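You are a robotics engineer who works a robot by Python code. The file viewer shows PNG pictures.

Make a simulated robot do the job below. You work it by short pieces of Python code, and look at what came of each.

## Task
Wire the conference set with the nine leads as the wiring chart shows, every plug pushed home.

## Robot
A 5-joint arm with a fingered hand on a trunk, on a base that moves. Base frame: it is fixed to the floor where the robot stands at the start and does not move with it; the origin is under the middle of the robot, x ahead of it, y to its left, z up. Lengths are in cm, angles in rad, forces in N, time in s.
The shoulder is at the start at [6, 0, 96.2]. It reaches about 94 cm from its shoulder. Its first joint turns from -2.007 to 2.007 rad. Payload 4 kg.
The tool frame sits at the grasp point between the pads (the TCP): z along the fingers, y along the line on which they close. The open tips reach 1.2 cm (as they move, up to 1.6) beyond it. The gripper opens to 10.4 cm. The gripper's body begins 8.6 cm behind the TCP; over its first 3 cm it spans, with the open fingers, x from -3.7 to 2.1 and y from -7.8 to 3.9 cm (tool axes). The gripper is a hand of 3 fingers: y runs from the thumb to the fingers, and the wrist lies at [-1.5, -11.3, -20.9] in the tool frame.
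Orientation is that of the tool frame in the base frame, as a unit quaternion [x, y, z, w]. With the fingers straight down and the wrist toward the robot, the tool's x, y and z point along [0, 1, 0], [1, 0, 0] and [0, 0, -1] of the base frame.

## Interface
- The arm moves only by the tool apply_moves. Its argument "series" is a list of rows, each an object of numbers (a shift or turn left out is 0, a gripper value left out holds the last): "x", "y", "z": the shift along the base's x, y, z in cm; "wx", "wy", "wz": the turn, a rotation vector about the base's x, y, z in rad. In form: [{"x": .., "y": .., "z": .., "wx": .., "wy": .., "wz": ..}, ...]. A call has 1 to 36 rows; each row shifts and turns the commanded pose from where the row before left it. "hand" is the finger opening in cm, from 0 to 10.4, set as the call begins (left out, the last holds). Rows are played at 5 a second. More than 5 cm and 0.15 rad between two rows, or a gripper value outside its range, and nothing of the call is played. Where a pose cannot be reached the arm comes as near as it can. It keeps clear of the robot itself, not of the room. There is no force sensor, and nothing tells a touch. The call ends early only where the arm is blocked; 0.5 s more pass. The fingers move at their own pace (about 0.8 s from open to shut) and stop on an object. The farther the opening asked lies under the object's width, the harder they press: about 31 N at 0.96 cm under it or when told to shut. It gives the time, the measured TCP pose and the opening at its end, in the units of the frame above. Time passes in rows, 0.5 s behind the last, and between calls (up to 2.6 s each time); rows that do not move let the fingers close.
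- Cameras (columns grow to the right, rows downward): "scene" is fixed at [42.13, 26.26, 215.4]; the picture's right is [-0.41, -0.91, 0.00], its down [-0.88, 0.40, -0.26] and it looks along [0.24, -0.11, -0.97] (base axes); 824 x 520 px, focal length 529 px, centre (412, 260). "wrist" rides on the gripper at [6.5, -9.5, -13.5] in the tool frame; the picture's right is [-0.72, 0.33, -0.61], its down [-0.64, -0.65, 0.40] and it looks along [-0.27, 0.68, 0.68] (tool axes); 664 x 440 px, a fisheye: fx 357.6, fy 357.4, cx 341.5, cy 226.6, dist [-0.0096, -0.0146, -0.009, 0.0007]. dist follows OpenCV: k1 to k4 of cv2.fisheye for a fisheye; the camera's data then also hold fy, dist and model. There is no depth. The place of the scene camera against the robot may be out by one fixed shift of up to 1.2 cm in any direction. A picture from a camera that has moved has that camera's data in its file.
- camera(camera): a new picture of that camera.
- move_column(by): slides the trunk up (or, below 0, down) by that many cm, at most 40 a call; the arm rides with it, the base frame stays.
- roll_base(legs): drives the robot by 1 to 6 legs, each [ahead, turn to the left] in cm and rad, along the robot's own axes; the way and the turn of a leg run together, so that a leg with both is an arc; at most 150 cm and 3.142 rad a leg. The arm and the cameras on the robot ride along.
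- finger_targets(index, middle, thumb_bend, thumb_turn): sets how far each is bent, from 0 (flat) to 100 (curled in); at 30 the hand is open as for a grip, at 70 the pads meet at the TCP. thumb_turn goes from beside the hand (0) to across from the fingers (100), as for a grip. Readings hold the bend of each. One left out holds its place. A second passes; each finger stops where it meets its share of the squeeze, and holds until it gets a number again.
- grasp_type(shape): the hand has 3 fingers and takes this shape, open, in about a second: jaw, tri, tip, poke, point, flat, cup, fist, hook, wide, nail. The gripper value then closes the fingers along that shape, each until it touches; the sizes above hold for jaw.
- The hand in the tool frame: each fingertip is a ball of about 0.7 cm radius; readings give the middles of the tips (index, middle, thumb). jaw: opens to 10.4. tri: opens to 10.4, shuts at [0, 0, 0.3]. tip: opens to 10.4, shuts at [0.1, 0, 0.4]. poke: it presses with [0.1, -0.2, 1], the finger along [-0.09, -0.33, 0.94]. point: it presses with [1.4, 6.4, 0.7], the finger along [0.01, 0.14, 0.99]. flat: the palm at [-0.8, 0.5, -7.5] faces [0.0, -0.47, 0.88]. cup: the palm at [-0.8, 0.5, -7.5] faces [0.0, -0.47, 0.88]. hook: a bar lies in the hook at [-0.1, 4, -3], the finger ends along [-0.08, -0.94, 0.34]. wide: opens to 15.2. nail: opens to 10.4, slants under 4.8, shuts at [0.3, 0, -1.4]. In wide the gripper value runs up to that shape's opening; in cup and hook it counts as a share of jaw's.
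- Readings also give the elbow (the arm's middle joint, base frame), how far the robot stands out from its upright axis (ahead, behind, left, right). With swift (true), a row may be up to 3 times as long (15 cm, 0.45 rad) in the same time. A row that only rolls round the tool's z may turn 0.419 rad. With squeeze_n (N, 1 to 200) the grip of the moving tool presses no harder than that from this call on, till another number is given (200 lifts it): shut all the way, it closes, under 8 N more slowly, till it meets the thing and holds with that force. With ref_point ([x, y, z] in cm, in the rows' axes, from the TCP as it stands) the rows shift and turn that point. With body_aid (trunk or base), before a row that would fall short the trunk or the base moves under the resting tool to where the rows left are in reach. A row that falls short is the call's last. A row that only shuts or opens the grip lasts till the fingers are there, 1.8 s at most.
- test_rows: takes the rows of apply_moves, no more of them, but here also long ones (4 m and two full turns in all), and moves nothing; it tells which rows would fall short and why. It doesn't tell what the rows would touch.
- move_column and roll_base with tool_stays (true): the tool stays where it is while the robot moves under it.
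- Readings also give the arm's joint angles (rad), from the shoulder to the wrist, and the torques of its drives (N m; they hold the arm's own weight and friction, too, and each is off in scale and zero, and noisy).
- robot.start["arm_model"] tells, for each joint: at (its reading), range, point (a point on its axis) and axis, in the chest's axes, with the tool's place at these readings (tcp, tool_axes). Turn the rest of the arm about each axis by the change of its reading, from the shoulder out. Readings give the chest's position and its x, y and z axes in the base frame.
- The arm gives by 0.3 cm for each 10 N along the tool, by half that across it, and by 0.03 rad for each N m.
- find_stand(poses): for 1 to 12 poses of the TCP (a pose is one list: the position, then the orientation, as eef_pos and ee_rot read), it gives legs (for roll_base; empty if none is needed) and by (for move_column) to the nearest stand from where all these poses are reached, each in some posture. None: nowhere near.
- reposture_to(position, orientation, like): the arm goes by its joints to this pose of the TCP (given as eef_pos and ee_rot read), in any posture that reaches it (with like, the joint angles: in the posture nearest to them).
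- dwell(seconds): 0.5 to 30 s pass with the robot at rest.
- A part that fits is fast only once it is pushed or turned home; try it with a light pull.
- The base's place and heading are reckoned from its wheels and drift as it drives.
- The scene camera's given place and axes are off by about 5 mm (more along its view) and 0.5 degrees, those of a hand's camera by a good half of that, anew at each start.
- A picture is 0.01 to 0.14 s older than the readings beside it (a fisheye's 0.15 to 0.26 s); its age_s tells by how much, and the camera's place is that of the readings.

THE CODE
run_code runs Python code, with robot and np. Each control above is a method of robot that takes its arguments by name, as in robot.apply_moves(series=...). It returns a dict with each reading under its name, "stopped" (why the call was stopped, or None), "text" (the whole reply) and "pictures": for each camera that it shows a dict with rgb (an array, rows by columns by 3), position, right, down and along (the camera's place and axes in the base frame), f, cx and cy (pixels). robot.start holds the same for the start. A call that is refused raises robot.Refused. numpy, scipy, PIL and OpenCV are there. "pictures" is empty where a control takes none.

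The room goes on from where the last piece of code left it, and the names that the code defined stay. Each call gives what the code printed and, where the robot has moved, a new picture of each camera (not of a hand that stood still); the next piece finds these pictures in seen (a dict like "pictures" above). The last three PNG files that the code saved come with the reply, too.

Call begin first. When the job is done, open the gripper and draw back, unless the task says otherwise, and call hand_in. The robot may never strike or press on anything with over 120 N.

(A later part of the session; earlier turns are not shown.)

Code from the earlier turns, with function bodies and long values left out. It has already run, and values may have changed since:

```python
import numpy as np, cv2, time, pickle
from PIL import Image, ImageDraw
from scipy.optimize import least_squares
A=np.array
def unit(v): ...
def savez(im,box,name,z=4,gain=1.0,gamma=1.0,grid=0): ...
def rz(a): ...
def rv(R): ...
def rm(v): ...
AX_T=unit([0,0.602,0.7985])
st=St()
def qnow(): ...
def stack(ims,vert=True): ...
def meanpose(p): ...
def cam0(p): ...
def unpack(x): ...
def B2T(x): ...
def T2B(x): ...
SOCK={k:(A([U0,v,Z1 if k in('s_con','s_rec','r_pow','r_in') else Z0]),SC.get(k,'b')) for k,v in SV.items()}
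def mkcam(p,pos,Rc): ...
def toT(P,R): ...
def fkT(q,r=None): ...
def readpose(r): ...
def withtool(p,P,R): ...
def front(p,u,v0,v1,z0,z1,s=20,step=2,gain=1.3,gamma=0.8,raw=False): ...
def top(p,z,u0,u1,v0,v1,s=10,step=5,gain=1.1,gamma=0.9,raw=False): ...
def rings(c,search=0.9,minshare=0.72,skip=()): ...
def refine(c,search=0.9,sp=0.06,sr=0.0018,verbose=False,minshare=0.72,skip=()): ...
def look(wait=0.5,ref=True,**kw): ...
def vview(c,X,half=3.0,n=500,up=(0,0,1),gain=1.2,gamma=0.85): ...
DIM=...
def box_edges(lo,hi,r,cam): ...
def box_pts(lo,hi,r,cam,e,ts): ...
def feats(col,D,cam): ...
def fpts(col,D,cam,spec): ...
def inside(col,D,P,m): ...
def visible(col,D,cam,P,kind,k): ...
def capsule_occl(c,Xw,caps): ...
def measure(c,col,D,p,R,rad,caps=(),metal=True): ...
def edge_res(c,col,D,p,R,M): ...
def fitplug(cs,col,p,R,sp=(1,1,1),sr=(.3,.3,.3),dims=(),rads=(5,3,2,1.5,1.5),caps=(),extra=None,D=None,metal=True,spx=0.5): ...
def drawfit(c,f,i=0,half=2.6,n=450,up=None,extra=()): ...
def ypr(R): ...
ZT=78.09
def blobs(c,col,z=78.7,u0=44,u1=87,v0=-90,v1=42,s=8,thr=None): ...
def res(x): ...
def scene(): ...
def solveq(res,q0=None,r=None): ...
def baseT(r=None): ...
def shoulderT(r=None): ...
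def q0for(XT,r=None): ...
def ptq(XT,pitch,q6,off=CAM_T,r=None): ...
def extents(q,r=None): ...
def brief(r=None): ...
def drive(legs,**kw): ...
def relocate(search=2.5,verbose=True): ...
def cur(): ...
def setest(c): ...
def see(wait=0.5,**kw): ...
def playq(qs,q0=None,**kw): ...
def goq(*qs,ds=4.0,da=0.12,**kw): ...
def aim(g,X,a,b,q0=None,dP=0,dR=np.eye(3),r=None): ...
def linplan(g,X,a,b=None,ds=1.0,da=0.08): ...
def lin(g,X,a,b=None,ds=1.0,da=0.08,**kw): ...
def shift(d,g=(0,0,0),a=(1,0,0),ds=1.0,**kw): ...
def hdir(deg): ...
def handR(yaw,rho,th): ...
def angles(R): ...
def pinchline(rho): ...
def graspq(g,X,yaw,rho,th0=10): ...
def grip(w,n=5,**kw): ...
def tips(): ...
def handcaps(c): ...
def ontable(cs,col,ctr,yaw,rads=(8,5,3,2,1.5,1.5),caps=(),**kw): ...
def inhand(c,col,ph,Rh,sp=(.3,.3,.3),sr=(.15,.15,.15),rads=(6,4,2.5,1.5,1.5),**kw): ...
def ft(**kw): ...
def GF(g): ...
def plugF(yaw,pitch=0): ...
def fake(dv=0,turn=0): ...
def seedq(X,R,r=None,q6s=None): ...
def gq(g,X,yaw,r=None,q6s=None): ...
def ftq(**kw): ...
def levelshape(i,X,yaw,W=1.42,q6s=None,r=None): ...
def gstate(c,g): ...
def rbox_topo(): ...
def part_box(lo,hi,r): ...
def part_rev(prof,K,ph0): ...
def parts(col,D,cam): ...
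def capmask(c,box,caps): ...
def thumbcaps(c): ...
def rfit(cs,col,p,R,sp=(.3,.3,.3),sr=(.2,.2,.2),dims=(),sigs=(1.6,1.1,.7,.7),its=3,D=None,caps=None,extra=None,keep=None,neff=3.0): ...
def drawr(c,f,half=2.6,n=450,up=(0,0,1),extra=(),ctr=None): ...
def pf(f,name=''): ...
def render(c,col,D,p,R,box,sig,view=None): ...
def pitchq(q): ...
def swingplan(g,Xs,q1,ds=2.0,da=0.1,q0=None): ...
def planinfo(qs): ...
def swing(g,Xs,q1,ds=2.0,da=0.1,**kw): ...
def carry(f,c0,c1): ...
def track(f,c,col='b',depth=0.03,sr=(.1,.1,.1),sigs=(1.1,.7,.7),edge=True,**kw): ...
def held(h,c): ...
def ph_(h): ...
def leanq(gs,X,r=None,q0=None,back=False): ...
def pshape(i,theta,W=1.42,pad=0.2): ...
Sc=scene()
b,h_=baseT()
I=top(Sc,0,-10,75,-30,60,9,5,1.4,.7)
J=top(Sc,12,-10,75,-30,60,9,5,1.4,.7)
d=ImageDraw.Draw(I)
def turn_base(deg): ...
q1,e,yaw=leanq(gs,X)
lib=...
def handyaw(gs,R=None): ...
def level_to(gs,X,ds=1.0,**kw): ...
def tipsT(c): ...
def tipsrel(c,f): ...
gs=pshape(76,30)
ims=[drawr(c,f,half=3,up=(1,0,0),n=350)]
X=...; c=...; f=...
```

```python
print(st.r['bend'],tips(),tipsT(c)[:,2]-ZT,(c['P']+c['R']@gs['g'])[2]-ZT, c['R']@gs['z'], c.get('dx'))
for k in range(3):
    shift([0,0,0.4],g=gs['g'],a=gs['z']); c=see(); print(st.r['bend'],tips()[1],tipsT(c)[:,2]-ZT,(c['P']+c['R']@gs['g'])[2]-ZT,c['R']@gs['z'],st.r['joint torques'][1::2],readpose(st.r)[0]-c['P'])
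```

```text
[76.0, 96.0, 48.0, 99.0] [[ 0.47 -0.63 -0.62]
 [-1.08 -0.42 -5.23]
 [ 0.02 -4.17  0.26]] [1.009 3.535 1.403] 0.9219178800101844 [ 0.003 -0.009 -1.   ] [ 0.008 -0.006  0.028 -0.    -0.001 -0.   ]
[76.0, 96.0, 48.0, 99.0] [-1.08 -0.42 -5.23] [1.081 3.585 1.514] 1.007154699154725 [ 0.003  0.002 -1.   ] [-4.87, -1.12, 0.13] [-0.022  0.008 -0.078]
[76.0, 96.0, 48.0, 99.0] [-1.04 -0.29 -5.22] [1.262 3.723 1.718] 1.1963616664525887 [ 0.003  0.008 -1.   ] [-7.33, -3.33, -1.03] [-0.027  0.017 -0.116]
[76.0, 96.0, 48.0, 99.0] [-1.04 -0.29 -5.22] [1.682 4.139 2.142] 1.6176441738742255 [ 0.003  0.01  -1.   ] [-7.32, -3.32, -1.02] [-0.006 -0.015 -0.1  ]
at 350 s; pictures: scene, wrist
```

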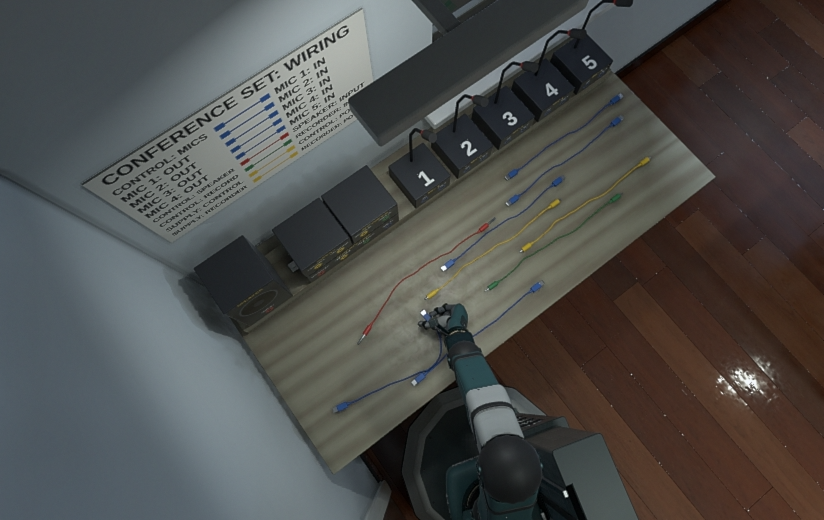

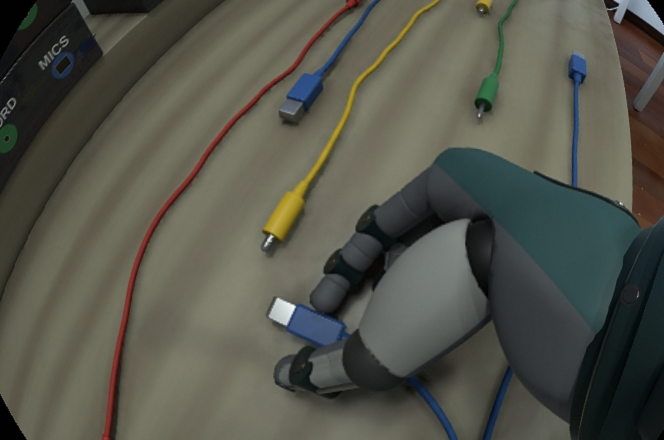

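```python
data=[(76,35,1.07),(76,45,1.52),(75,45,1.36),(77,35,1.57),(76,30,1.08)]
def res(K): return np.r_[[((K-pshape(i,t)['g'])@pshape(i,t)['z']+0.95-h_)/0.08 for i,t,h_ in data],(K-A([-1.2,2.5,-3.2]))/0.6]
s=least_squares(res,A([-1.2,2.5,-3.2])); KN=s.x; print(KN,s.fun)
def skew(gs,roll,yaw=0):
    g=dict(gs); Q=rm(gs['z']*np.radians(yaw))@rm(gs['d']*np.radians(roll))
    for k in 'dyz': g[k]=Q@gs[k]
    g['side']=np.degrees(np.arcsin(AX_T@g['y'])); g['theta']=np.degrees(np.arctan2(AX_T@g['d'],AX_T@g['z'])); return g
def heights(g):
    k=-(KN-g['g'])@g['z']-0.95; i=-(fI(g['i'])-g['g'])@g['z']; t=-(fT(g['tb'])-g['g'])@g['z']
    h=max(-k,0.8-t,0.78-i); return h,h+i,h+t,h+k
for i in (75,75.5,76,77):
    for th in (35,42,50):
        for ro in (0,4,8):
            g=skew(pshape(i,th),ro); print(i,th,ro,'side %.1f phi %.1f'%(g['side'],np.degrees(np.arctan2(AX_T@g['y'],AX_T@g['d']))),'h,index,thumb,knuckle',np.round(heights(g),2))
```

```text
[-0.726  2.384 -2.876] [ 1.371  0.797 -0.715 -0.112 -1.322  0.79  -0.193  0.541]
75 35 0 side 22.2 phi 35.5 h,index,thumb,knuckle [0.84 0.84 0.84 0.  ]
75 35 4 side 25.5 phi 39.0 h,index,thumb,knuckle [0.89 0.98 0.8  0.35]
75 35 8 side 28.7 phi 42.1 h,index,thumb,knuckle [0.98 1.16 0.8  0.73]
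75 42 0 side 22.2 phi 31.4 h,index,thumb,knuckle [1.16 1.16 1.16 0.  ]
75 42 4 side 25.2 phi 34.5 h,index,thumb,knuckle [0.89 0.98 0.8  0.02]
75 42 8 side 28.0 phi 37.2 h,index,thumb,knuckle [0.98 1.16 0.8  0.41]
75 50 0 side 22.2 phi 28.1 h,index,thumb,knuckle [1.53 1.53 1.53 0.  ]
75 50 4 side 24.8 phi 30.6 h,index,thumb,knuckle [1.23 1.32 1.14 0.  ]
75 50 8 side 27.2 phi 32.8 h,index,thumb,knuckle [0.98 1.16 0.8  0.05]
75.5 35 0 side 20.2 phi 32.6 h,index,thumb,knuckle [1. 1. 1. 0.]
75.5 35 4 side 23.4 phi 36.4 h,index,thumb,knuckle [0.89 0.98 0.8  0.19]
75.5 35 8 side 26.6 phi 39.8 h,index,thumb,knuckle [0.98 1.16 0.8  0.59]
75.5 42 0 side 20.2 phi 28.7 h,index,thumb,knuckle [1.31 1.31 1.31 0.  ]
75.5 42 4 side 23.1 phi 32.0 h,index,thumb,knuckle [1.   1.09 0.91 0.  ]
75.5 42 8 side 26.0 phi 34.9 h,index,thumb,knuckle [0.98 1.16 0.8  0.29]
75.5 50 0 side 20.2 phi 25.6 h,index,thumb,knuckle [1.65 1.65 1.65 0.  ]
75.5 50 4 side 22.7 phi 28.2 h,index,thumb,knuckle [1.34 1.43 1.25 0.  ]
75.5 50 8 side 25.2 phi 30.6 h,index,thumb,knuckle [1.03 1.22 0.85 0.  ]
76 35 0 side 18.0 phi 29.5 h,index,thumb,knuckle [1.18 1.18 1.18 0.  ]
76 35 4 side 21.3 phi 33.6 h,index,thumb,knuckle [0.89 0.98 0.8  0.03]
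76 35 8 side 24.5 phi 37.2 h,index,thumb,knuckle [0.98 1.16 0.8  0.43]
76 42 0 side 18.0 phi 25.9 h,index,thumb,knuckle [1.46 1.46 1.46 0.  ]
76 42 4 side 21.0 phi 29.3 h,index,thumb,knuckle [1.15 1.24 1.06 0.  ]
76 42 8 side 23.9 phi 32.4 h,index,thumb,knuckle [0.98 1.16 0.8  0.15]
76 50 0 side 18.0 phi 23.0 h,index,thumb,knuckle [1.78 1.78 1.78 0.  ]
76 50 4 side 20.5 phi 25.7 h,index,thumb,knuckle [1.46 1.55 1.37 0.  ]
76 50 8 side 23.0 phi 28.2 h,index,thumb,knuckle [1.14 1.33 0.96 0.  ]
77 35 0 side 13.4 phi 22.6 h,index,thumb,knuckle [1.56 1.56 1.56 0.  ]
77 35 4 side 16.7 phi 27.3 h,index,thumb,knuckle [1.23 1.32 1.14 0.  ]
77 35 8 side 19.9 phi 31.4 h,index,thumb,knuckle [0.98 1.16 0.8  0.08]
77 42 0 side 13.4 phi 19.7 h,index,thumb,knuckle [1.8 1.8 1.8 0. ]
77 42 4 side 16.4 phi 23.4 h,index,thumb,knuckle [1.47 1.56 1.38 0.  ]
77 42 8 side 19.3 phi 26.9 h,index,thumb,knuckle [1.14 1.32 0.96 0.  ]
77 50 0 side 13.4 phi 17.3 h,index,thumb,knuckle [2.06 2.06 2.06 0.  ]
77 50 4 side 16.0 phi 20.3 h,index,thumb,knuckle [1.73 1.82 1.64 0.  ]
77 50 8 side 18.5 phi 23.1 h,index,thumb,knuckle [1.4  1.58 1.21 0.  ]
at 350 s; pictures: none, as the robot has not moved
```

```python
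lib = r'''
KN=A(%s)
def skew(gs,roll,yaw=0):
    g=dict(gs); Q=rm(gs['z']*np.radians(yaw))@rm(gs['d']*np.radians(roll))
    for k in 'dyz': g[k]=Q@gs[k]
    g['side']=np.degrees(np.arcsin(AX_T@g['y'])); g['theta']=np.degrees(np.arctan2(AX_T@g['d'],AX_T@g['z'])); return g
def heights(g):
    k=-(KN-g['g'])@g['z']-0.95; i=-(fI(g['i'])-g['g'])@g['z']; t=-(fT(g['tb'])-g['g'])@g['z']
    h=max(-k,0.8-t,0.78-i); return h,h+i,h+t,h+k
def tq(): return A(st.r['joint torques'])[[0,1,3,5,6]]
''' % KN.tolist()
open('lib23.py','w').write(lib); exec(lib)
gs=skew(pshape(74.8,42),2.5); print(heights(gs),gs['side'])
ftq(index=74.8,middle=100,thumb_bend=46)
f=ontable([see()],'b',f['ctr'],f['yaw'],rads=(6,4,2,1.5),caps=handcaps(st.log[-1])); pf(f)
X=f['p']-f['R'][:,0]*0.9-f['R'][:,1]*0.35; X[2]=ZT+2.0
level_to(gs,X); c=see(); print(tq(),st.r['bend']); X[2]=ZT+0.92; level_to(gs,X,0.4); c=see()
f=ontable([c],'b',f['ctr'],f['yaw'],rads=(4,2,1.5),caps=handcaps(c)); pf(f); print(handyaw(gs),tipsrel(c,f),tq()); ims=[drawr(c,f,half=3,up=(1,0,0),n=350)]
for k in range(3):
    shift(hdir(handyaw(gs)+100)*0.8,g=gs['g'],a=gs['z'],ds=0.4); c=see()
    f=ontable([c],'b',f['ctr']+hdir(90)*0.6,f['yaw']+4,rads=(8,5,3,2,1.5),caps=handcaps(c)); pf(f); print(handyaw(gs),tipsrel(c,f),tq()); ims.append(drawr(c,f,half=3,up=(1,0,0),n=350))
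stack(ims,False).save('a.png')
```

```text
(np.float64(0.9267898093424644), np.float64(0.9839312067910546), np.float64(0.8696484118938742), np.float64(0.0)) 24.871918514128872
 front [64.387  1.019 78.693] ypr [-5.6  0.4 -0. ] n 9 cost 0.16 sd [0.025 0.124 0.02 ] [1.1 1.1 3. ]
[ 0.86 -7.31 -2.82 -1.17  0.13] [74.0, 100.0, 50.0, 100.0]
 front [64.726  0.747 78.69 ] ypr [-7.2 -0.1 -1.3] n 52 cost 0.18 sd [0.017 0.008 0.02 ] [0.6 1.1 0.4]
8.247714076258278 [[-0.83, -1.52, 0.23], [-1.85, 2.01, 0.61]] [ 0.82 -7.6  -2.5  -1.18  0.15]
 front [64.677  1.383 78.687] ypr [-1.8  0.  -2.9] n 55 cost 0.27 sd [0.018 0.01  0.02 ] [0.8 1.1 0.4]
9.05747950556624 [[-1.21, -1.31, 0.2], [-1.94, 2.28, 0.68]] [ 0.77 -7.24 -2.52 -1.19  0.14]
 front [64.567  2.227 78.688] ypr [ 3.4 -0.3 -1.6] n 49 cost 0.25 sd [0.018 0.012 0.02 ] [0.9 1.1 0.5]
9.687148058318556 [[-1.42, -1.3, 0.19], [-1.87, 2.35, 0.59]] [ 0.75 -7.26 -2.37 -1.2   0.13]
 front [64.334  3.154 78.691] ypr [10.  -0.3 -0.3] n 39 cost 0.11 sd [0.018 0.013 0.02 ] [1.  1.1 0.5]
10.240047638709136 [[-1.65, -1.3, 0.23], [-1.71, 2.38, 0.56]] [ 0.8  -7.17 -2.36 -1.18  0.14]
at 359 s; pictures: scene, wrist, a.png
```

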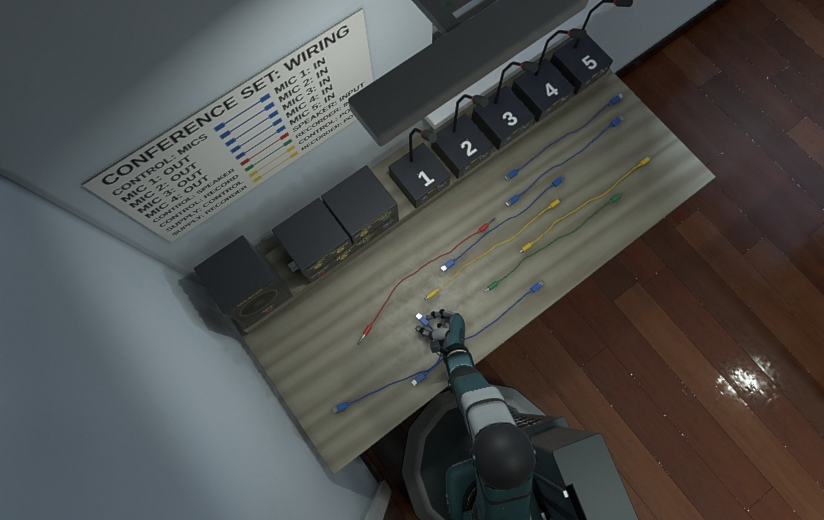

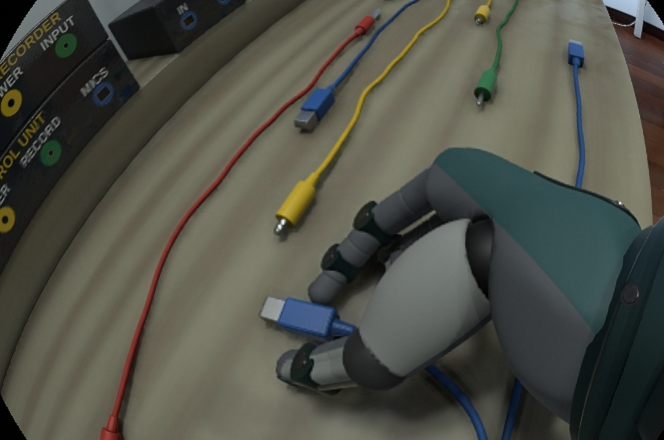

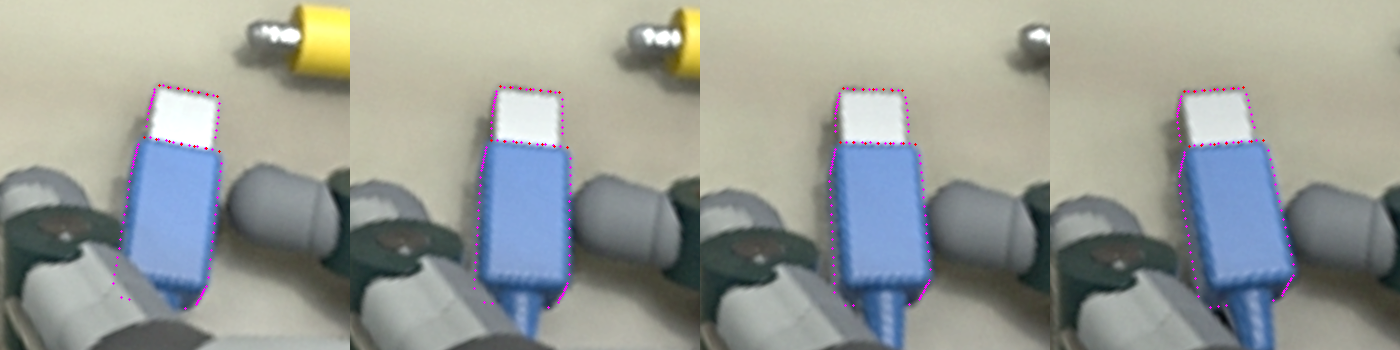

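```python
print('cam in plug frame',f['R'].T@(c['position']-f['p']))
f2=rfit([c],'b',f['p'],f['R'],sp=(.3,.3,.3),sr=(.2,.3,.2),sigs=(1.1,.7,.7)); pf(f2)
stack([savez(c['rgb'],(250,275,370,360),None,8,1.2,.9),drawr(c,f,half=2.5,n=680,up=(1,0,0))],False).save('a.png')
```

```text
cam in plug frame [-7.95   3.682 15.31 ]
 front [64.214  3.242 78.799] ypr [10.1 -4.4  2.4] n 2682 cost 0.32 sd [0.017 0.006 0.028] [0.4 0.4 0.1]
at 359 s; pictures: a.png
```

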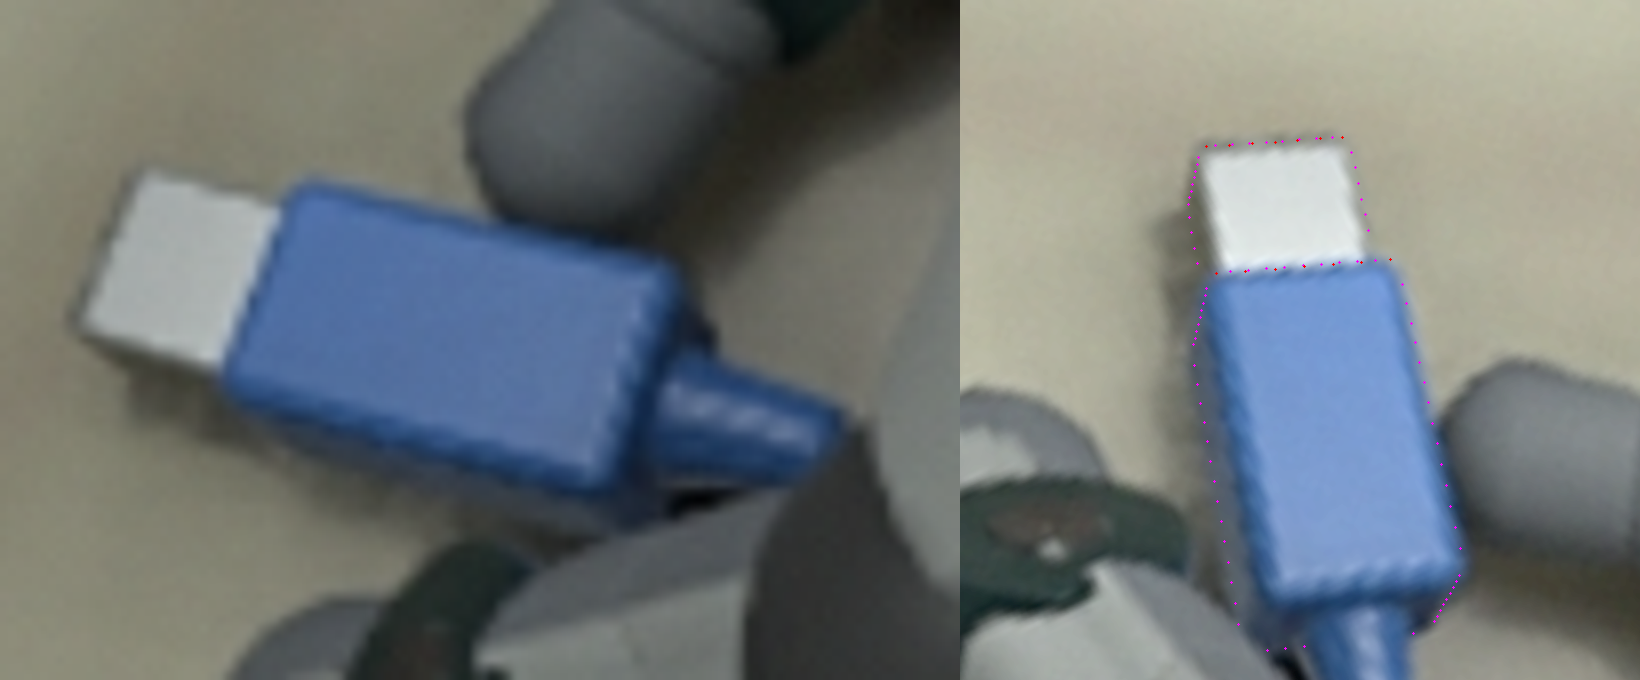

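```python
shift(hdir(10)*0.4,g=gs['g'],a=gs['z'],ds=0.4,squeeze_n=8); c=see()
f=ontable([c],'b',f['ctr'],f['yaw'],rads=(5,3,2,1.5),caps=handcaps(c))
h=held(rfit([c],'b',f['p'],rz(np.radians(f['yaw'])),sp=(.3,.3,.002),sr=(.004,.004,.2),sigs=(1.1,.7,.7)),c); pf(h); ph_(h); ims=[drawr(c,h,half=2.4,up=(1,0,0),n=350)]
ft(thumb_bend=64); c=see(1.0); h=track(h,c); pf(h); ph_(h); print(tips().ravel()); ims.append(drawr(c,h,half=2.4,up=(1,0,0),n=350))
shift([0,0,1.5],g=gs['g'],a=gs['z'],ds=0.5); c=see(); h=track(h,c); ph_(h); print(tips().ravel()); ims.append(drawr(c,h,half=2.4,up=(1,0,0),n=350))
shift([0,0,4.5],g=gs['g'],a=gs['z'],ds=1); c=see(); h=track(h,c); ph_(h); print(tips().ravel()); ims.append(drawr(c,h,half=2.4,up=(1,0,0),n=350))
stack(ims,False).save('a.png')
```

```text
front [64.503  3.267 78.689] ypr [11.6 -0.3  0.2] n 2653 cost 0.41 sd [0.004 0.003 0.002] [0.2 0.2 0.1]
  held: tip [ 1.727 -1.373  2.208] axis [0.652 0.012 0.758] theta 42.9 side 25.8 ypr [11.6 -0.3  0.2] cost 0.41 I,M,T [[-1.49, -1.32, 0.32], [-6.67, -1.59, 2.9], [-1.47, 2.48, 0.6]]
{'thumb_bend': 64} -> [74.0, 100.0, 59.0, 100.0] [[0.6, -0.16, -0.06], [-0.92, -0.71, -5.81], [-0.19, -2.67, 0.39]]
 front [64.528  3.165 78.893] ypr [  9.2  -5.8 -12.4] n 2130 cost 0.77 sd [0.004 0.003 0.003] [0.6 0.4 0.1]
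  held: tip [ 1.685 -1.05   2.143] axis [0.583 0.078 0.808] theta 45.9 side 15.5 ypr [  9.2  -5.8 -12.4] cost 0.77 I,M,T [[-1.24, -1.19, -0.09], [-6.79, -2.04, 1.8], [-1.49, 1.44, 0.18]]
[ 0.64 -0.14 -0.12 -0.92 -0.71 -5.81 -0.2  -2.61  0.41]
  held: tip [ 1.725 -0.848  2.087] axis [0.59  0.195 0.784] theta 49.8 side 13.3 ypr [ 2.3 -6.6 -9.4] cost 0.71 I,M,T [[-1.3, -1.19, -0.22], [-6.59, -2.6, 1.73], [-1.63, 1.35, 0.31]]
[ 0.38 -0.17 -0.17 -0.92 -0.71 -5.81  0.04 -2.72  0.3 ]
  held: tip [ 1.72 -1.    2.15] axis [0.591 0.143 0.794] theta 51.1 side 22.2 ypr [ 5.2 -6.1  1.3] cost 0.55 I,M,T [[-1.39, -1.24, 0.02], [-6.71, -2.01, 2.22], [-1.58, 1.37, 0.08]]
[ 0.38 -0.17 -0.17 -0.92 -0.71 -5.81  0.04 -2.72  0.3 ]
at 366 s; pictures: scene, wrist, a.png
```

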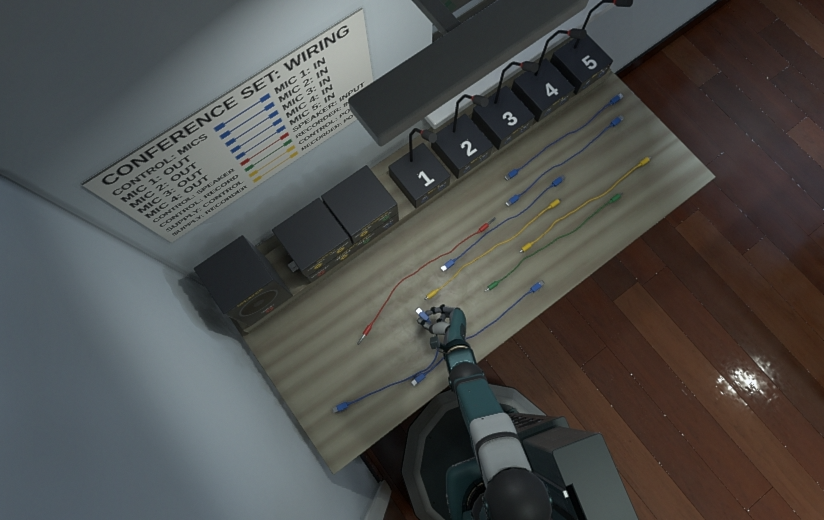

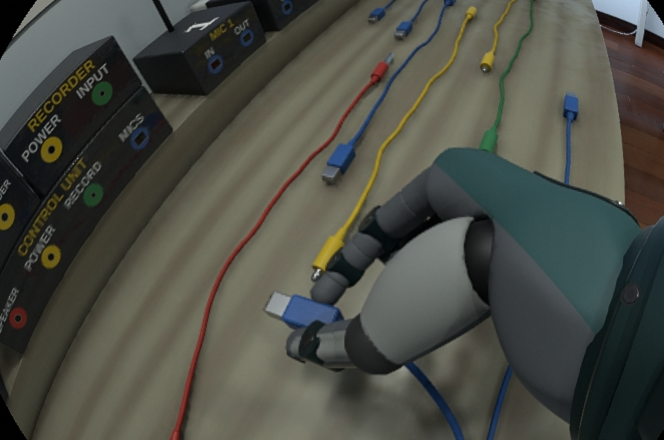

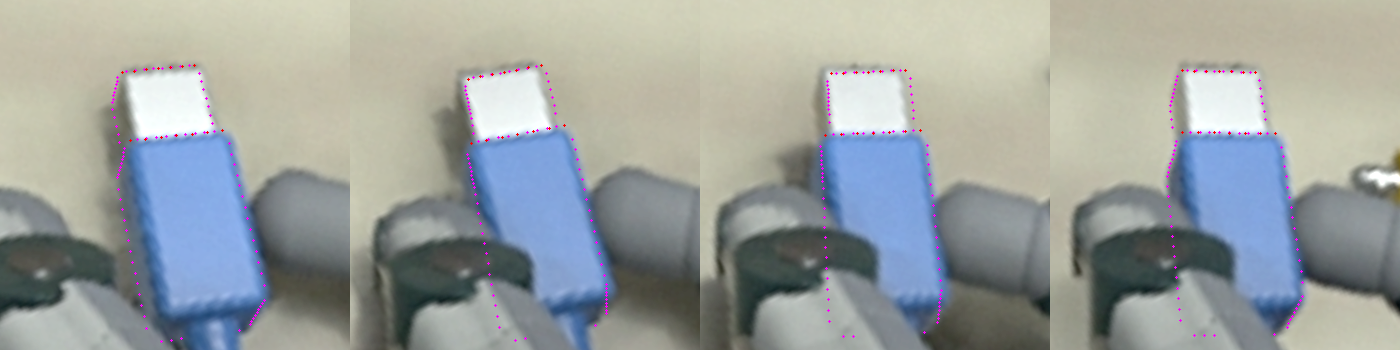

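```python
lib = r'''
def track(f,c,col=None,depth=0.003,sr=(.1,.06,.1),rolls=(0,),edge=True,verbose=False,sigs=(1.0,.7,.7),**kw):
    col=f['col']; p,R=carry(f,f['c'],c); w=unit(p-c['position']); d0=(p-c['position'])@w
    ex=lambda p_,R_:[((p_-c['position'])@w-d0)/depth]
    if edge:
        e=fitplug([c],col,p,R,sp=(.4,.4,.4),sr=(.002,.002,.12),caps=handcaps(c),rads=(6,4,2.5,1.5),extra=ex); p,R=e['p'],e['R']
    hs=[]
    for a in (rolls if col=='b' else (0,)):
        R1=R@rm([np.radians(a),0,0]); p1=p+(R[:,2]-R1[:,2])*0.55
        hs.append(held(rfit([c],col,p1,R1,sp=(.3,.3,.3),sr=sr,sigs=sigs,extra=ex,**kw),c))
        if verbose: ph_(hs[-1])
    return min(hs,key=lambda h:h['med'])
'''
open('lib24.py','w').write(lib); exec(lib)
c0=st.log[-4]; h=held(rfit([c0],'b',f['p'],rz(np.radians(f['yaw'])),sp=(.3,.3,.002),sr=(.004,.004,.2),sigs=(1.1,.7,.7)),c0); H0=h
ims=[]; t0=time.time()
for c_ in st.log[-4:]:
    h=track(h,c_,rolls=(-8,0,8),verbose=True); print(); ims.append(drawr(c_,h,half=2.4,up=(1,0,0),n=350))
print(time.time()-t0); stack(ims,False).save('a.png')
```

```text
held: tip [ 1.698 -1.146  2.166] axis [0.615 0.088 0.784] theta 44.7 side 15.1 ypr [  8.1  -4.  -11.6] cost 0.76 I,M,T [[-1.39, -1.27, -0.04], [-6.69, -2.31, 2.04], [-1.62, 2.39, 0.99]]
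  held: tip [ 1.631 -1.333  2.239] axis [0.6   0.049 0.798] theta 47.9 side 26.1 ypr [10.6 -4.5  1.8] cost 0.38 I,M,T [[-1.45, -1.34, 0.27], [-6.8, -1.65, 2.48], [-1.52, 2.47, 0.45]]
  held: tip [ 1.636 -1.337  2.237] axis [0.604 0.047 0.795] theta 47.8 side 26.5 ypr [10.6 -4.2  2.3] cost 0.39 I,M,T [[-1.45, -1.34, 0.29], [-6.78, -1.63, 2.53], [-1.52, 2.47, 0.43]]

  held: tip [ 1.622 -1.245  2.21 ] axis [0.57  0.023 0.821] theta 48.2 side 26.1 ypr [12.6 -6.   0. ] cost 0.53 I,M,T [[-1.32, -1.26, 0.19], [-6.89, -1.37, 2.2], [-1.42, 1.39, -0.1]]
  held: tip [ 1.625 -1.251  2.209] axis [0.573 0.021 0.819] theta 48.1 side 26.5 ypr [12.6 -5.8  0.5] cost 0.53 I,M,T [[-1.32, -1.26, 0.2], [-6.89, -1.34, 2.24], [-1.42, 1.38, -0.1]]
  held: tip [ 1.627 -1.265  2.21 ] axis [0.578 0.018 0.816] theta 48.5 side 27.8 ypr [12.7 -5.4  2.4] cost 0.54 I,M,T [[-1.32, -1.26, 0.25], [-6.88, -1.28, 2.33], [-1.42, 1.37, -0.13]]

  held: tip [ 1.733 -0.851  2.083] axis [0.595 0.19  0.781] theta 49.3 side 13.1 ypr [ 2.5 -6.2 -9.7] cost 0.72 I,M,T [[-1.3, -1.18, -0.22], [-6.59, -2.6, 1.75], [-1.63, 1.36, 0.33]]
  held: tip [ 1.685 -1.034  2.165] axis [0.581 0.141 0.802] theta 51.8 side 22.6 ypr [ 5.6 -6.8  1.7] cost 0.50 I,M,T [[-1.38, -1.27, 0.02], [-6.73, -2.0, 2.17], [-1.56, 1.34, 0.07]]
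  held: tip [ 1.684 -1.037  2.167] axis [0.58  0.142 0.802] theta 51.9 side 22.8 ypr [ 5.6 -6.8  2. ] cost 0.49 I,M,T [[-1.38, -1.27, 0.03], [-6.73, -1.99, 2.18], [-1.56, 1.34, 0.06]]

  held: tip [ 1.747 -0.821  2.078] axis [0.594 0.208 0.777] theta 49.9 side 12.8 ypr [ 1.4 -6.4 -9.3] cost 0.82 I,M,T [[-1.29, -1.19, -0.22], [-6.56, -2.68, 1.73], [-1.66, 1.35, 0.29]]
  held: tip [ 1.722 -1.001  2.149] axis [0.591 0.143 0.794] theta 51.0 side 22.2 ypr [ 5.2 -6.1  1.2] cost 0.56 I,M,T [[-1.39, -1.24, 0.02], [-6.71, -2.01, 2.22], [-1.58, 1.37, 0.08]]
  held: tip [ 1.727 -1.     2.148] axis [0.593 0.144 0.792] theta 50.9 side 22.1 ypr [ 5.1 -6.   1.2] cost 0.56 I,M,T [[-1.39, -1.24, 0.02], [-6.7, -2.02, 2.23], [-1.58, 1.36, 0.08]]

11.405010223388672
at 366 s; pictures: a.png
```

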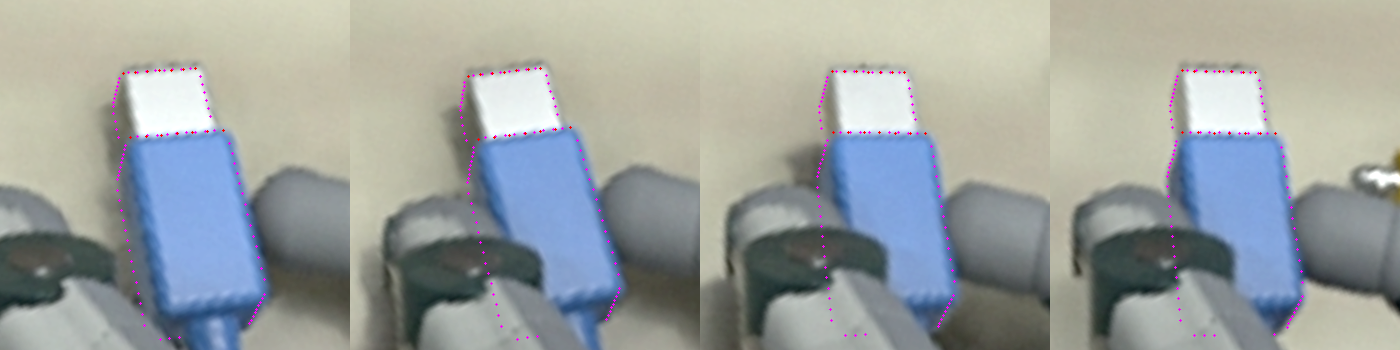

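```python
for c_ in st.log[-7:-3]:
    f0=ontable([c_],'b',(c_['P']+c_['R']@gs['g'])[:2],handyaw(gs,c_['R'])-4,caps=handcaps(c_))
    f_=rfit([c_],'b',f0['p'],rz(np.radians(f0['yaw'])),sp=(.5,.5,.002),sr=(.002,.002,.3),sigs=(1,.7,.7),dims=('Lb','Lt','wt','wb','rr','rt')); print(f_['p']-f0['p'],round(f_['med'],2),{k:round(float(v),3) for k,v in f_['D'].items()})
```

```text
[0.018 0.083 0.   ] 0.33 {'Lb': 2.562, 'wb': 0.71, 'hb': 0.61, 'Lt': 1.02, 'wt': 0.57, 'ht': 0.46, 'rr': 0.133, 'rt': 0.068}
[0.021 0.066 0.   ] 0.31 {'Lb': 2.583, 'wb': 0.719, 'hb': 0.61, 'Lt': 1.015, 'wt': 0.565, 'ht': 0.46, 'rr': 0.148, 'rt': 0.063}
[ 0.019  0.066 -0.   ] 0.28 {'Lb': 2.593, 'wb': 0.727, 'hb': 0.61, 'Lt': 1.007, 'wt': 0.566, 'ht': 0.46, 'rr': 0.153, 'rt': 0.061}
[ 0.014  0.066 -0.   ] 0.35 {'Lb': 2.588, 'wb': 0.721, 'hb': 0.61, 'Lt': 1.027, 'wt': 0.577, 'ht': 0.46, 'rr': 0.147, 'rt': 0.077}
at 366 s; pictures: none, as the robot has not moved
```

```python
DIM['b']=dict(Lb=2.58,wb=0.72,hb=0.61,Lt=1.02,wt=0.57,ht=0.46,rr=0.145,rt=0.067)
lib = r'''
LT={'b':1.1,'y':0.96,'r':2.98,'g':1.4}
def track(f,c,col=None,depth=0.003,sr=(.1,.06,.1),rolls=(0,),edge=True,verbose=False,sigs=(1.0,.7,.7),anchor=-1.3,**kw):
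    col=f['col']; p,R=carry(f,f['c'],c); a0=p+R[:,0]*anchor; w=unit(a0-c['position']); d0=(a0-c['position'])@w
    ex=lambda p_,R_:[((p_+R_[:,0]*anchor-c['position'])@w-d0)/depth]
    if edge:
        e=fitplug([c],col,p,R,sp=(.4,.4,.4),sr=(.002,.002,.12),caps=handcaps(c),rads=(6,4,2.5,1.5),extra=ex); p,R=e['p'],e['R']
    hs=[]
    for a in (rolls if col=='b' else (0,)):
        R1=R@rm([np.radians(a),0,0]); p1=p+(R[:,2]-R1[:,2])*0.55
        hs.append(held(rfit([c],col,p1,R1,sp=(.3,.3,.3),sr=sr,sigs=sigs,extra=ex,**kw),c))
        if verbose: ph_(hs[-1])
    return min(hs,key=lambda h:h['med'])
def tipH(h): return h['ph']+h['Rh'][:,0]*LT[h['col']]
def tipT(h): return h['p']+h['R'][:,0]*LT[h['col']]
def plugres(h,X,Rt,w):
    g=tipH(h); Rh=h['Rh']; w=A(w,float)*20
    def res(P,Q):
        if h['col']=='b': e=w*rv(Rt.T@Q@Rh)
        else: e=20*(Q@Rh[:,0]-Rt[:,0])
        return np.r_[10*(P+Q@g-X),e]
    return res
def plugq(h,X,Rt=np.eye(3),w=(.5,1,1),r=None,q0=None):
    res=plugres(h,A(X,float),Rt,w)
    if q0 is None:
        Rw=Rt@h['Rh'].T
        if h['col']!='b': Rw=plugF(np.degrees(np.arctan2(Rt[1,0],Rt[0,0])))@GF(skew(pshape(75,max(10,np.degrees(np.arcsin(AX_T@h['Rh'][:,0])))),0)).T
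        q0=seedq(A(X,float),Rw,r,np.linspace(0,2.4,9))
    q,e=solveq(lambda q,P,Q:res(P,Q),q0,r); P,Q=fkT(q,r)
    return q,np.linalg.norm(P+Q@tipH(h)-X),ypr(Q@h['Rh'])
def plug_to(h,X,Rt=np.eye(3),w=(.5,1,1),ds=1.0,**kw):
    """straight move of the held plug's tip, turning it to Rt as well as the arm can"""
    P,R=cur(); q=qnow(); Pf,Rf=fkT(q); dP=P-Pf; dR=R@Rf.T; res=plugres(h,A(X,float),Rt,w)
    q1,e=solveq(lambda q,P,Q:res(P+dP,dR@Q),q)
    return swing(tipH(h),[X],q1,ds=ds,da=0.08,**kw)
def sockview(c,h,k,half=2.6,n=450):
    X=SOCK[k][0]; t=tipT(h); ex=[X]+([X+A([0,a*.61,b*.43]) for a in(-1,1) for b in(-1,1)] if h['col']=='b' else [])
    return drawr(c,h,half=half,n=n,up=(1,0,0),extra=(),ctr=(X+t)/2-A([.8,0,0]))
'''
open('lib25.py','w').write(lib); exec(lib)
c0=st.log[-4]; h=held(rfit([c0],'b',f['p'],rz(np.radians(f['yaw'])),sp=(.3,.3,.002),sr=(.004,.004,.2),sigs=(1.1,.7,.7)),c0)
for c_ in st.log[-4:]: h=track(h,c_,rolls=(0,7)); ph_(h)
k='m1i'; S=SOCK[k][0]
q1,e,a=plugq(h,S-A([3,0,0])); print(q1,e,a)
qs=swingplan(tipH(h),[A([74,-8,87]),S-A([6,0,-0.5]),S-A([3,0,0])],q1,ds=2); print(planinfo(qs))
playq(qs); c=see(verbose=True); h=track(h,c,rolls=(-5,0,5),verbose=True); print('tip-socket',tipT(h)-S)
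sockview(c,h,k,4,700).save('a.png')
```

```text
held: tip [ 1.675 -1.385  2.136] axis [0.657 0.01  0.753] theta 42.8 side 26.7 ypr [11.6  0.1  1.5] cost 0.35 I,M,T [[-1.51, -1.32, 0.36], [-6.67, -1.53, 2.98], [-1.49, 2.49, 0.56]]
  held: tip [ 1.671 -1.311  2.112] axis [ 0.634 -0.026  0.773] theta 42.8 side 27.8 ypr [14.  -0.8  1. ] cost 0.50 I,M,T [[-1.39, -1.23, 0.31], [-6.76, -1.16, 2.82], [-1.45, 1.41, -0.0]]
  held: tip [ 1.717 -1.069  2.114] axis [0.646 0.099 0.757] theta 46.6 side 23.9 ypr [ 6.8 -1.8  2.2] cost 0.47 I,M,T [[-1.48, -1.23, 0.19], [-6.65, -1.82, 2.8], [-1.6, 1.38, 0.22]]
  held: tip [ 1.764 -1.026  2.08 ] axis [0.659 0.11  0.744] theta 45.5 side 22.4 ypr [ 5.8 -0.9  0.9] cost 0.53 I,M,T [[-1.47, -1.22, 0.15], [-6.58, -1.94, 2.83], [-1.63, 1.39, 0.25]]
[ 1.823  0.656  0.     1.647  0.    -0.036  1.314] 0.0004765381057572317 [-0.496 -0.207 -1.358]
rows 14 zmin 82.3 umax 83.0 vmax 8.7
rings ['m1i', 'm1o', 'm2i'] dP [0.131 0.006 0.09 ] dR(mrad) [-1.4 -0.3 -0.9] rms px 0.09
  held: tip [ 1.886 -0.935  1.978] axis [0.698 0.13  0.705] theta 41.1 side 13.1 ypr [ -2.3   2.6 -12.2] cost 0.59 I,M,T [[-1.44, -1.18, -0.08], [-6.4, -2.59, 2.62], [-1.68, 1.36, 0.51]]
  held: tip [ 1.925 -1.08   1.944] axis [0.725 0.088 0.683] theta 40.4 side 22.5 ypr [-0.5  5.1 -1.2] cost 0.37 I,M,T [[-1.46, -1.22, 0.17], [-6.3, -1.94, 3.31], [-1.62, 1.39, 0.27]]
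  held: tip [ 1.925 -1.08   1.945] axis [0.725 0.088 0.683] theta 40.4 side 22.6 ypr [-0.5  5.1 -1.1] cost 0.37 I,M,T [[-1.46, -1.22, 0.18], [-6.31, -1.93, 3.31], [-1.62, 1.39, 0.27]]
tip-socket [-2.94  -0.038  0.164]
at 369 s; pictures: scene, wrist, a.png
```

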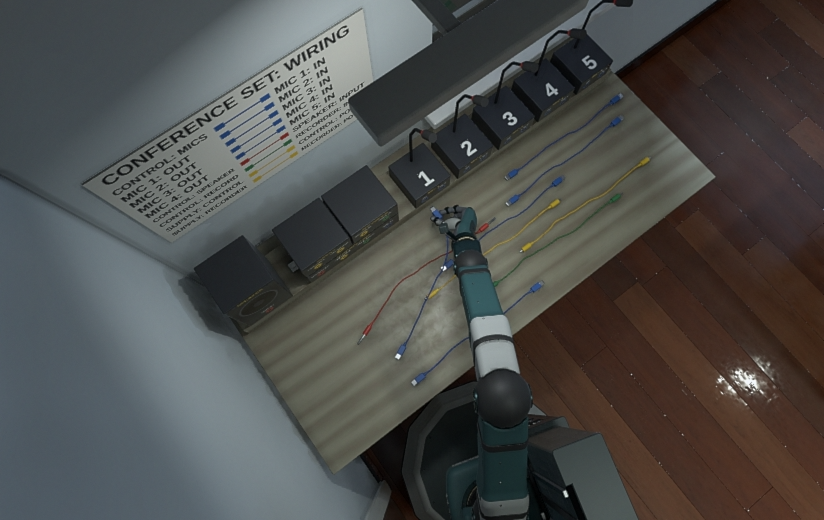

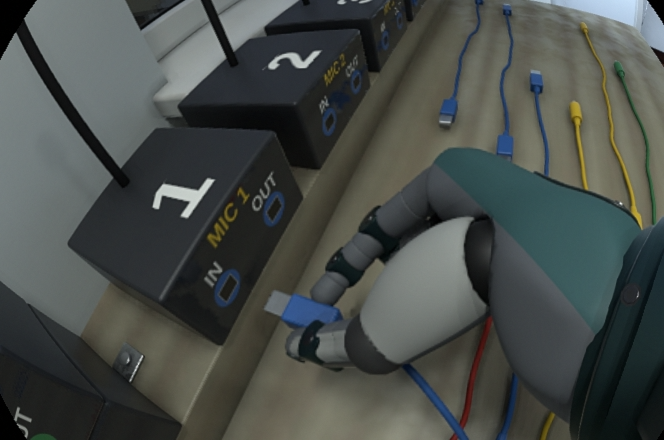

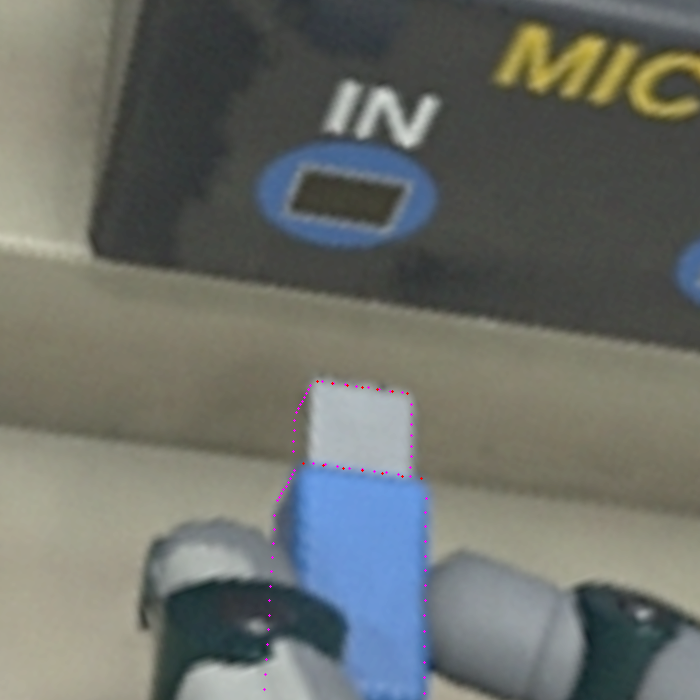

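```python
lib = r'''
def see(wait=0.5,fold=0.5,**kw):
    c=look(wait,**kw); setest(c)
    if 'dx' in c and len(c['rings'])>=2 and fold: st.Gt=st.Gt+fold*c['dx'][:3]
    return c
def rep(h,S,name=''):
    print(name,'tip-socket',np.round(tipT(h)-S,2),'ypr',np.round(ypr(h['R']),1),'tipH',np.round(tipH(h),2),'cost %.2f'%h['med'],'tq',tq()[:4],'rings',len(h['c'].get('rings',())))
'''
open('lib26.py','w').write(lib); exec(lib)
ims=[]
for du in (-1.5,-0.4,0.0):
    plug_to(h,S+A([du,0,0]),ds=0.5); c=see(); h=track(h,c,rolls=(0,4)); rep(h,S,du); ims.append(sockview(c,h,k,2.2,460))
stack(ims,False).save('a.png')
```

```text
-1.5 tip-socket [-1.49  0.08  0.09] ypr [0.9 0.8 2.3] tipH [ 1.99 -1.11  1.98] cost 0.34 tq [  0.78 -13.73  -5.38  -1.19] rings 3
-0.4 tip-socket [-0.47  0.06  0.17] ypr [1.8 5.3 2.4] tipH [ 2.11 -1.2   1.85] cost 0.34 tq [  0.84 -13.95  -5.55  -1.19] rings 3
0.0 tip-socket [-0.21 -0.04 -0.04] ypr [ 1.1 -2.5  4.7] tipH [ 1.91 -1.14  1.89] cost 0.29 tq [ -0.46 -14.    -6.19  -1.56] rings 1
at 374 s; pictures: scene, wrist, a.png
```

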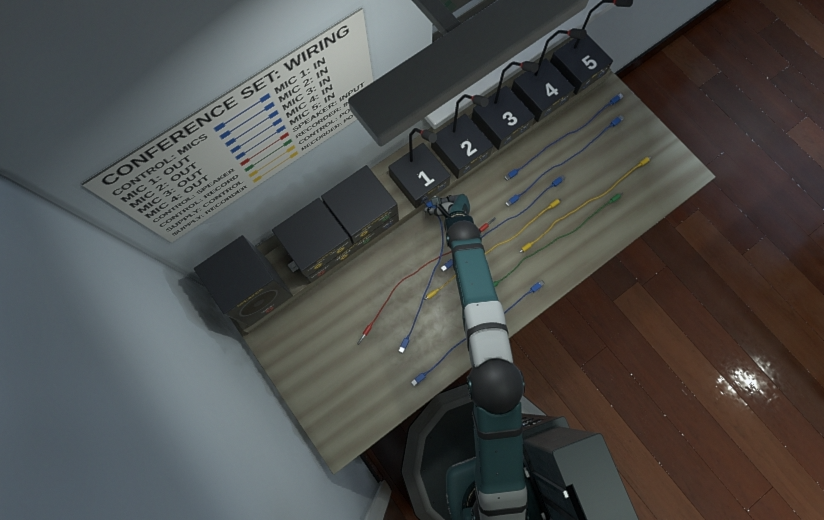

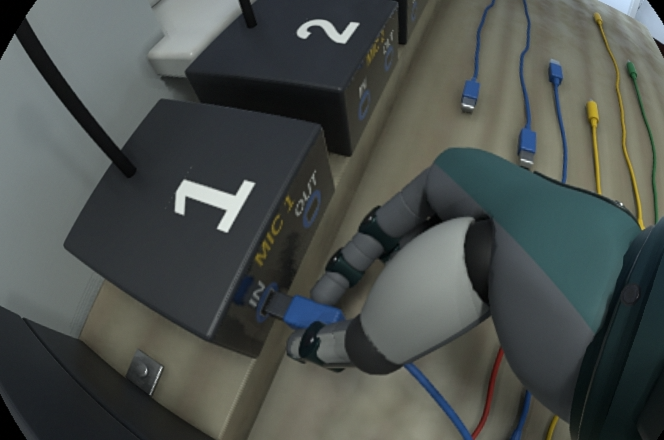

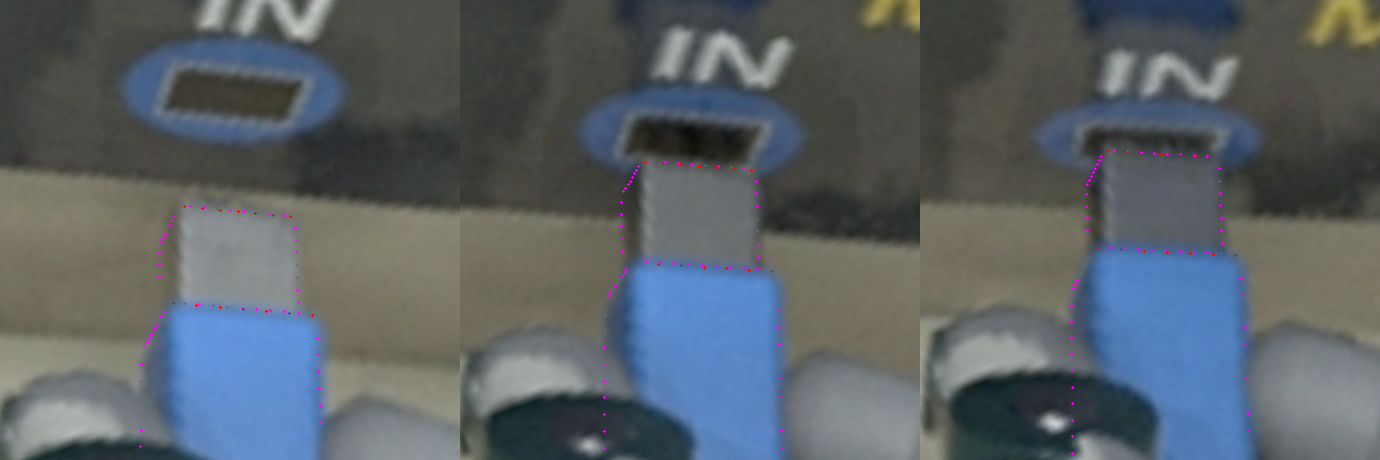

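```python
cA,cB,cC=st.log[-3:]; hC=h
shift([-0.6,0,0],g=tipH(h),a=h['Rh'][:,0],ds=0.3); c=see(); h=track(h,c,rolls=(0,)); rep(h,S); ph_(h); print(tips().ravel())
ims=[vview(c_,S+A([0.3,0,0]),2.8,460,(1,0,0),2.2,.75)[0] for c_ in (cB,cC,c)]
for c_ in (cB,cC,c): print('cam-socket',c_['position']-S)
ims2=[savez(c_['rgb'],(215,260,307,352),None,5,2.0,.75) for c_ in (cB,cC,c)]
stack([stack(ims,False),stack(ims2,False)]).save('a.png')
```

```text
tip-socket [-0.61 -0.01 -0.06] ypr [ 0.7 -2.3  5.7] tipH [ 2.01 -1.14  1.93] cost 0.32 tq [  0.77 -14.07  -5.63  -1.1 ] rings 2
  held: tip [ 1.951 -1.145  1.874] axis [0.752 0.064 0.657] theta 37.8 side 23.5 ypr [ 0.7 -2.3  5.7] cost 0.32 I,M,T [[-1.44, -1.23, 0.21], [-6.15, -1.84, 3.55], [-1.55, 1.39, 0.28]]
[ 0.38 -0.17 -0.17 -0.92 -0.71 -5.81  0.04 -2.72  0.3 ]
cam-socket [-8.373  3.113 15.821]
cam-socket [-6.714  2.157 16.505]
cam-socket [-7.19   2.253 16.455]
at 375 s; pictures: scene, wrist, a.png
```

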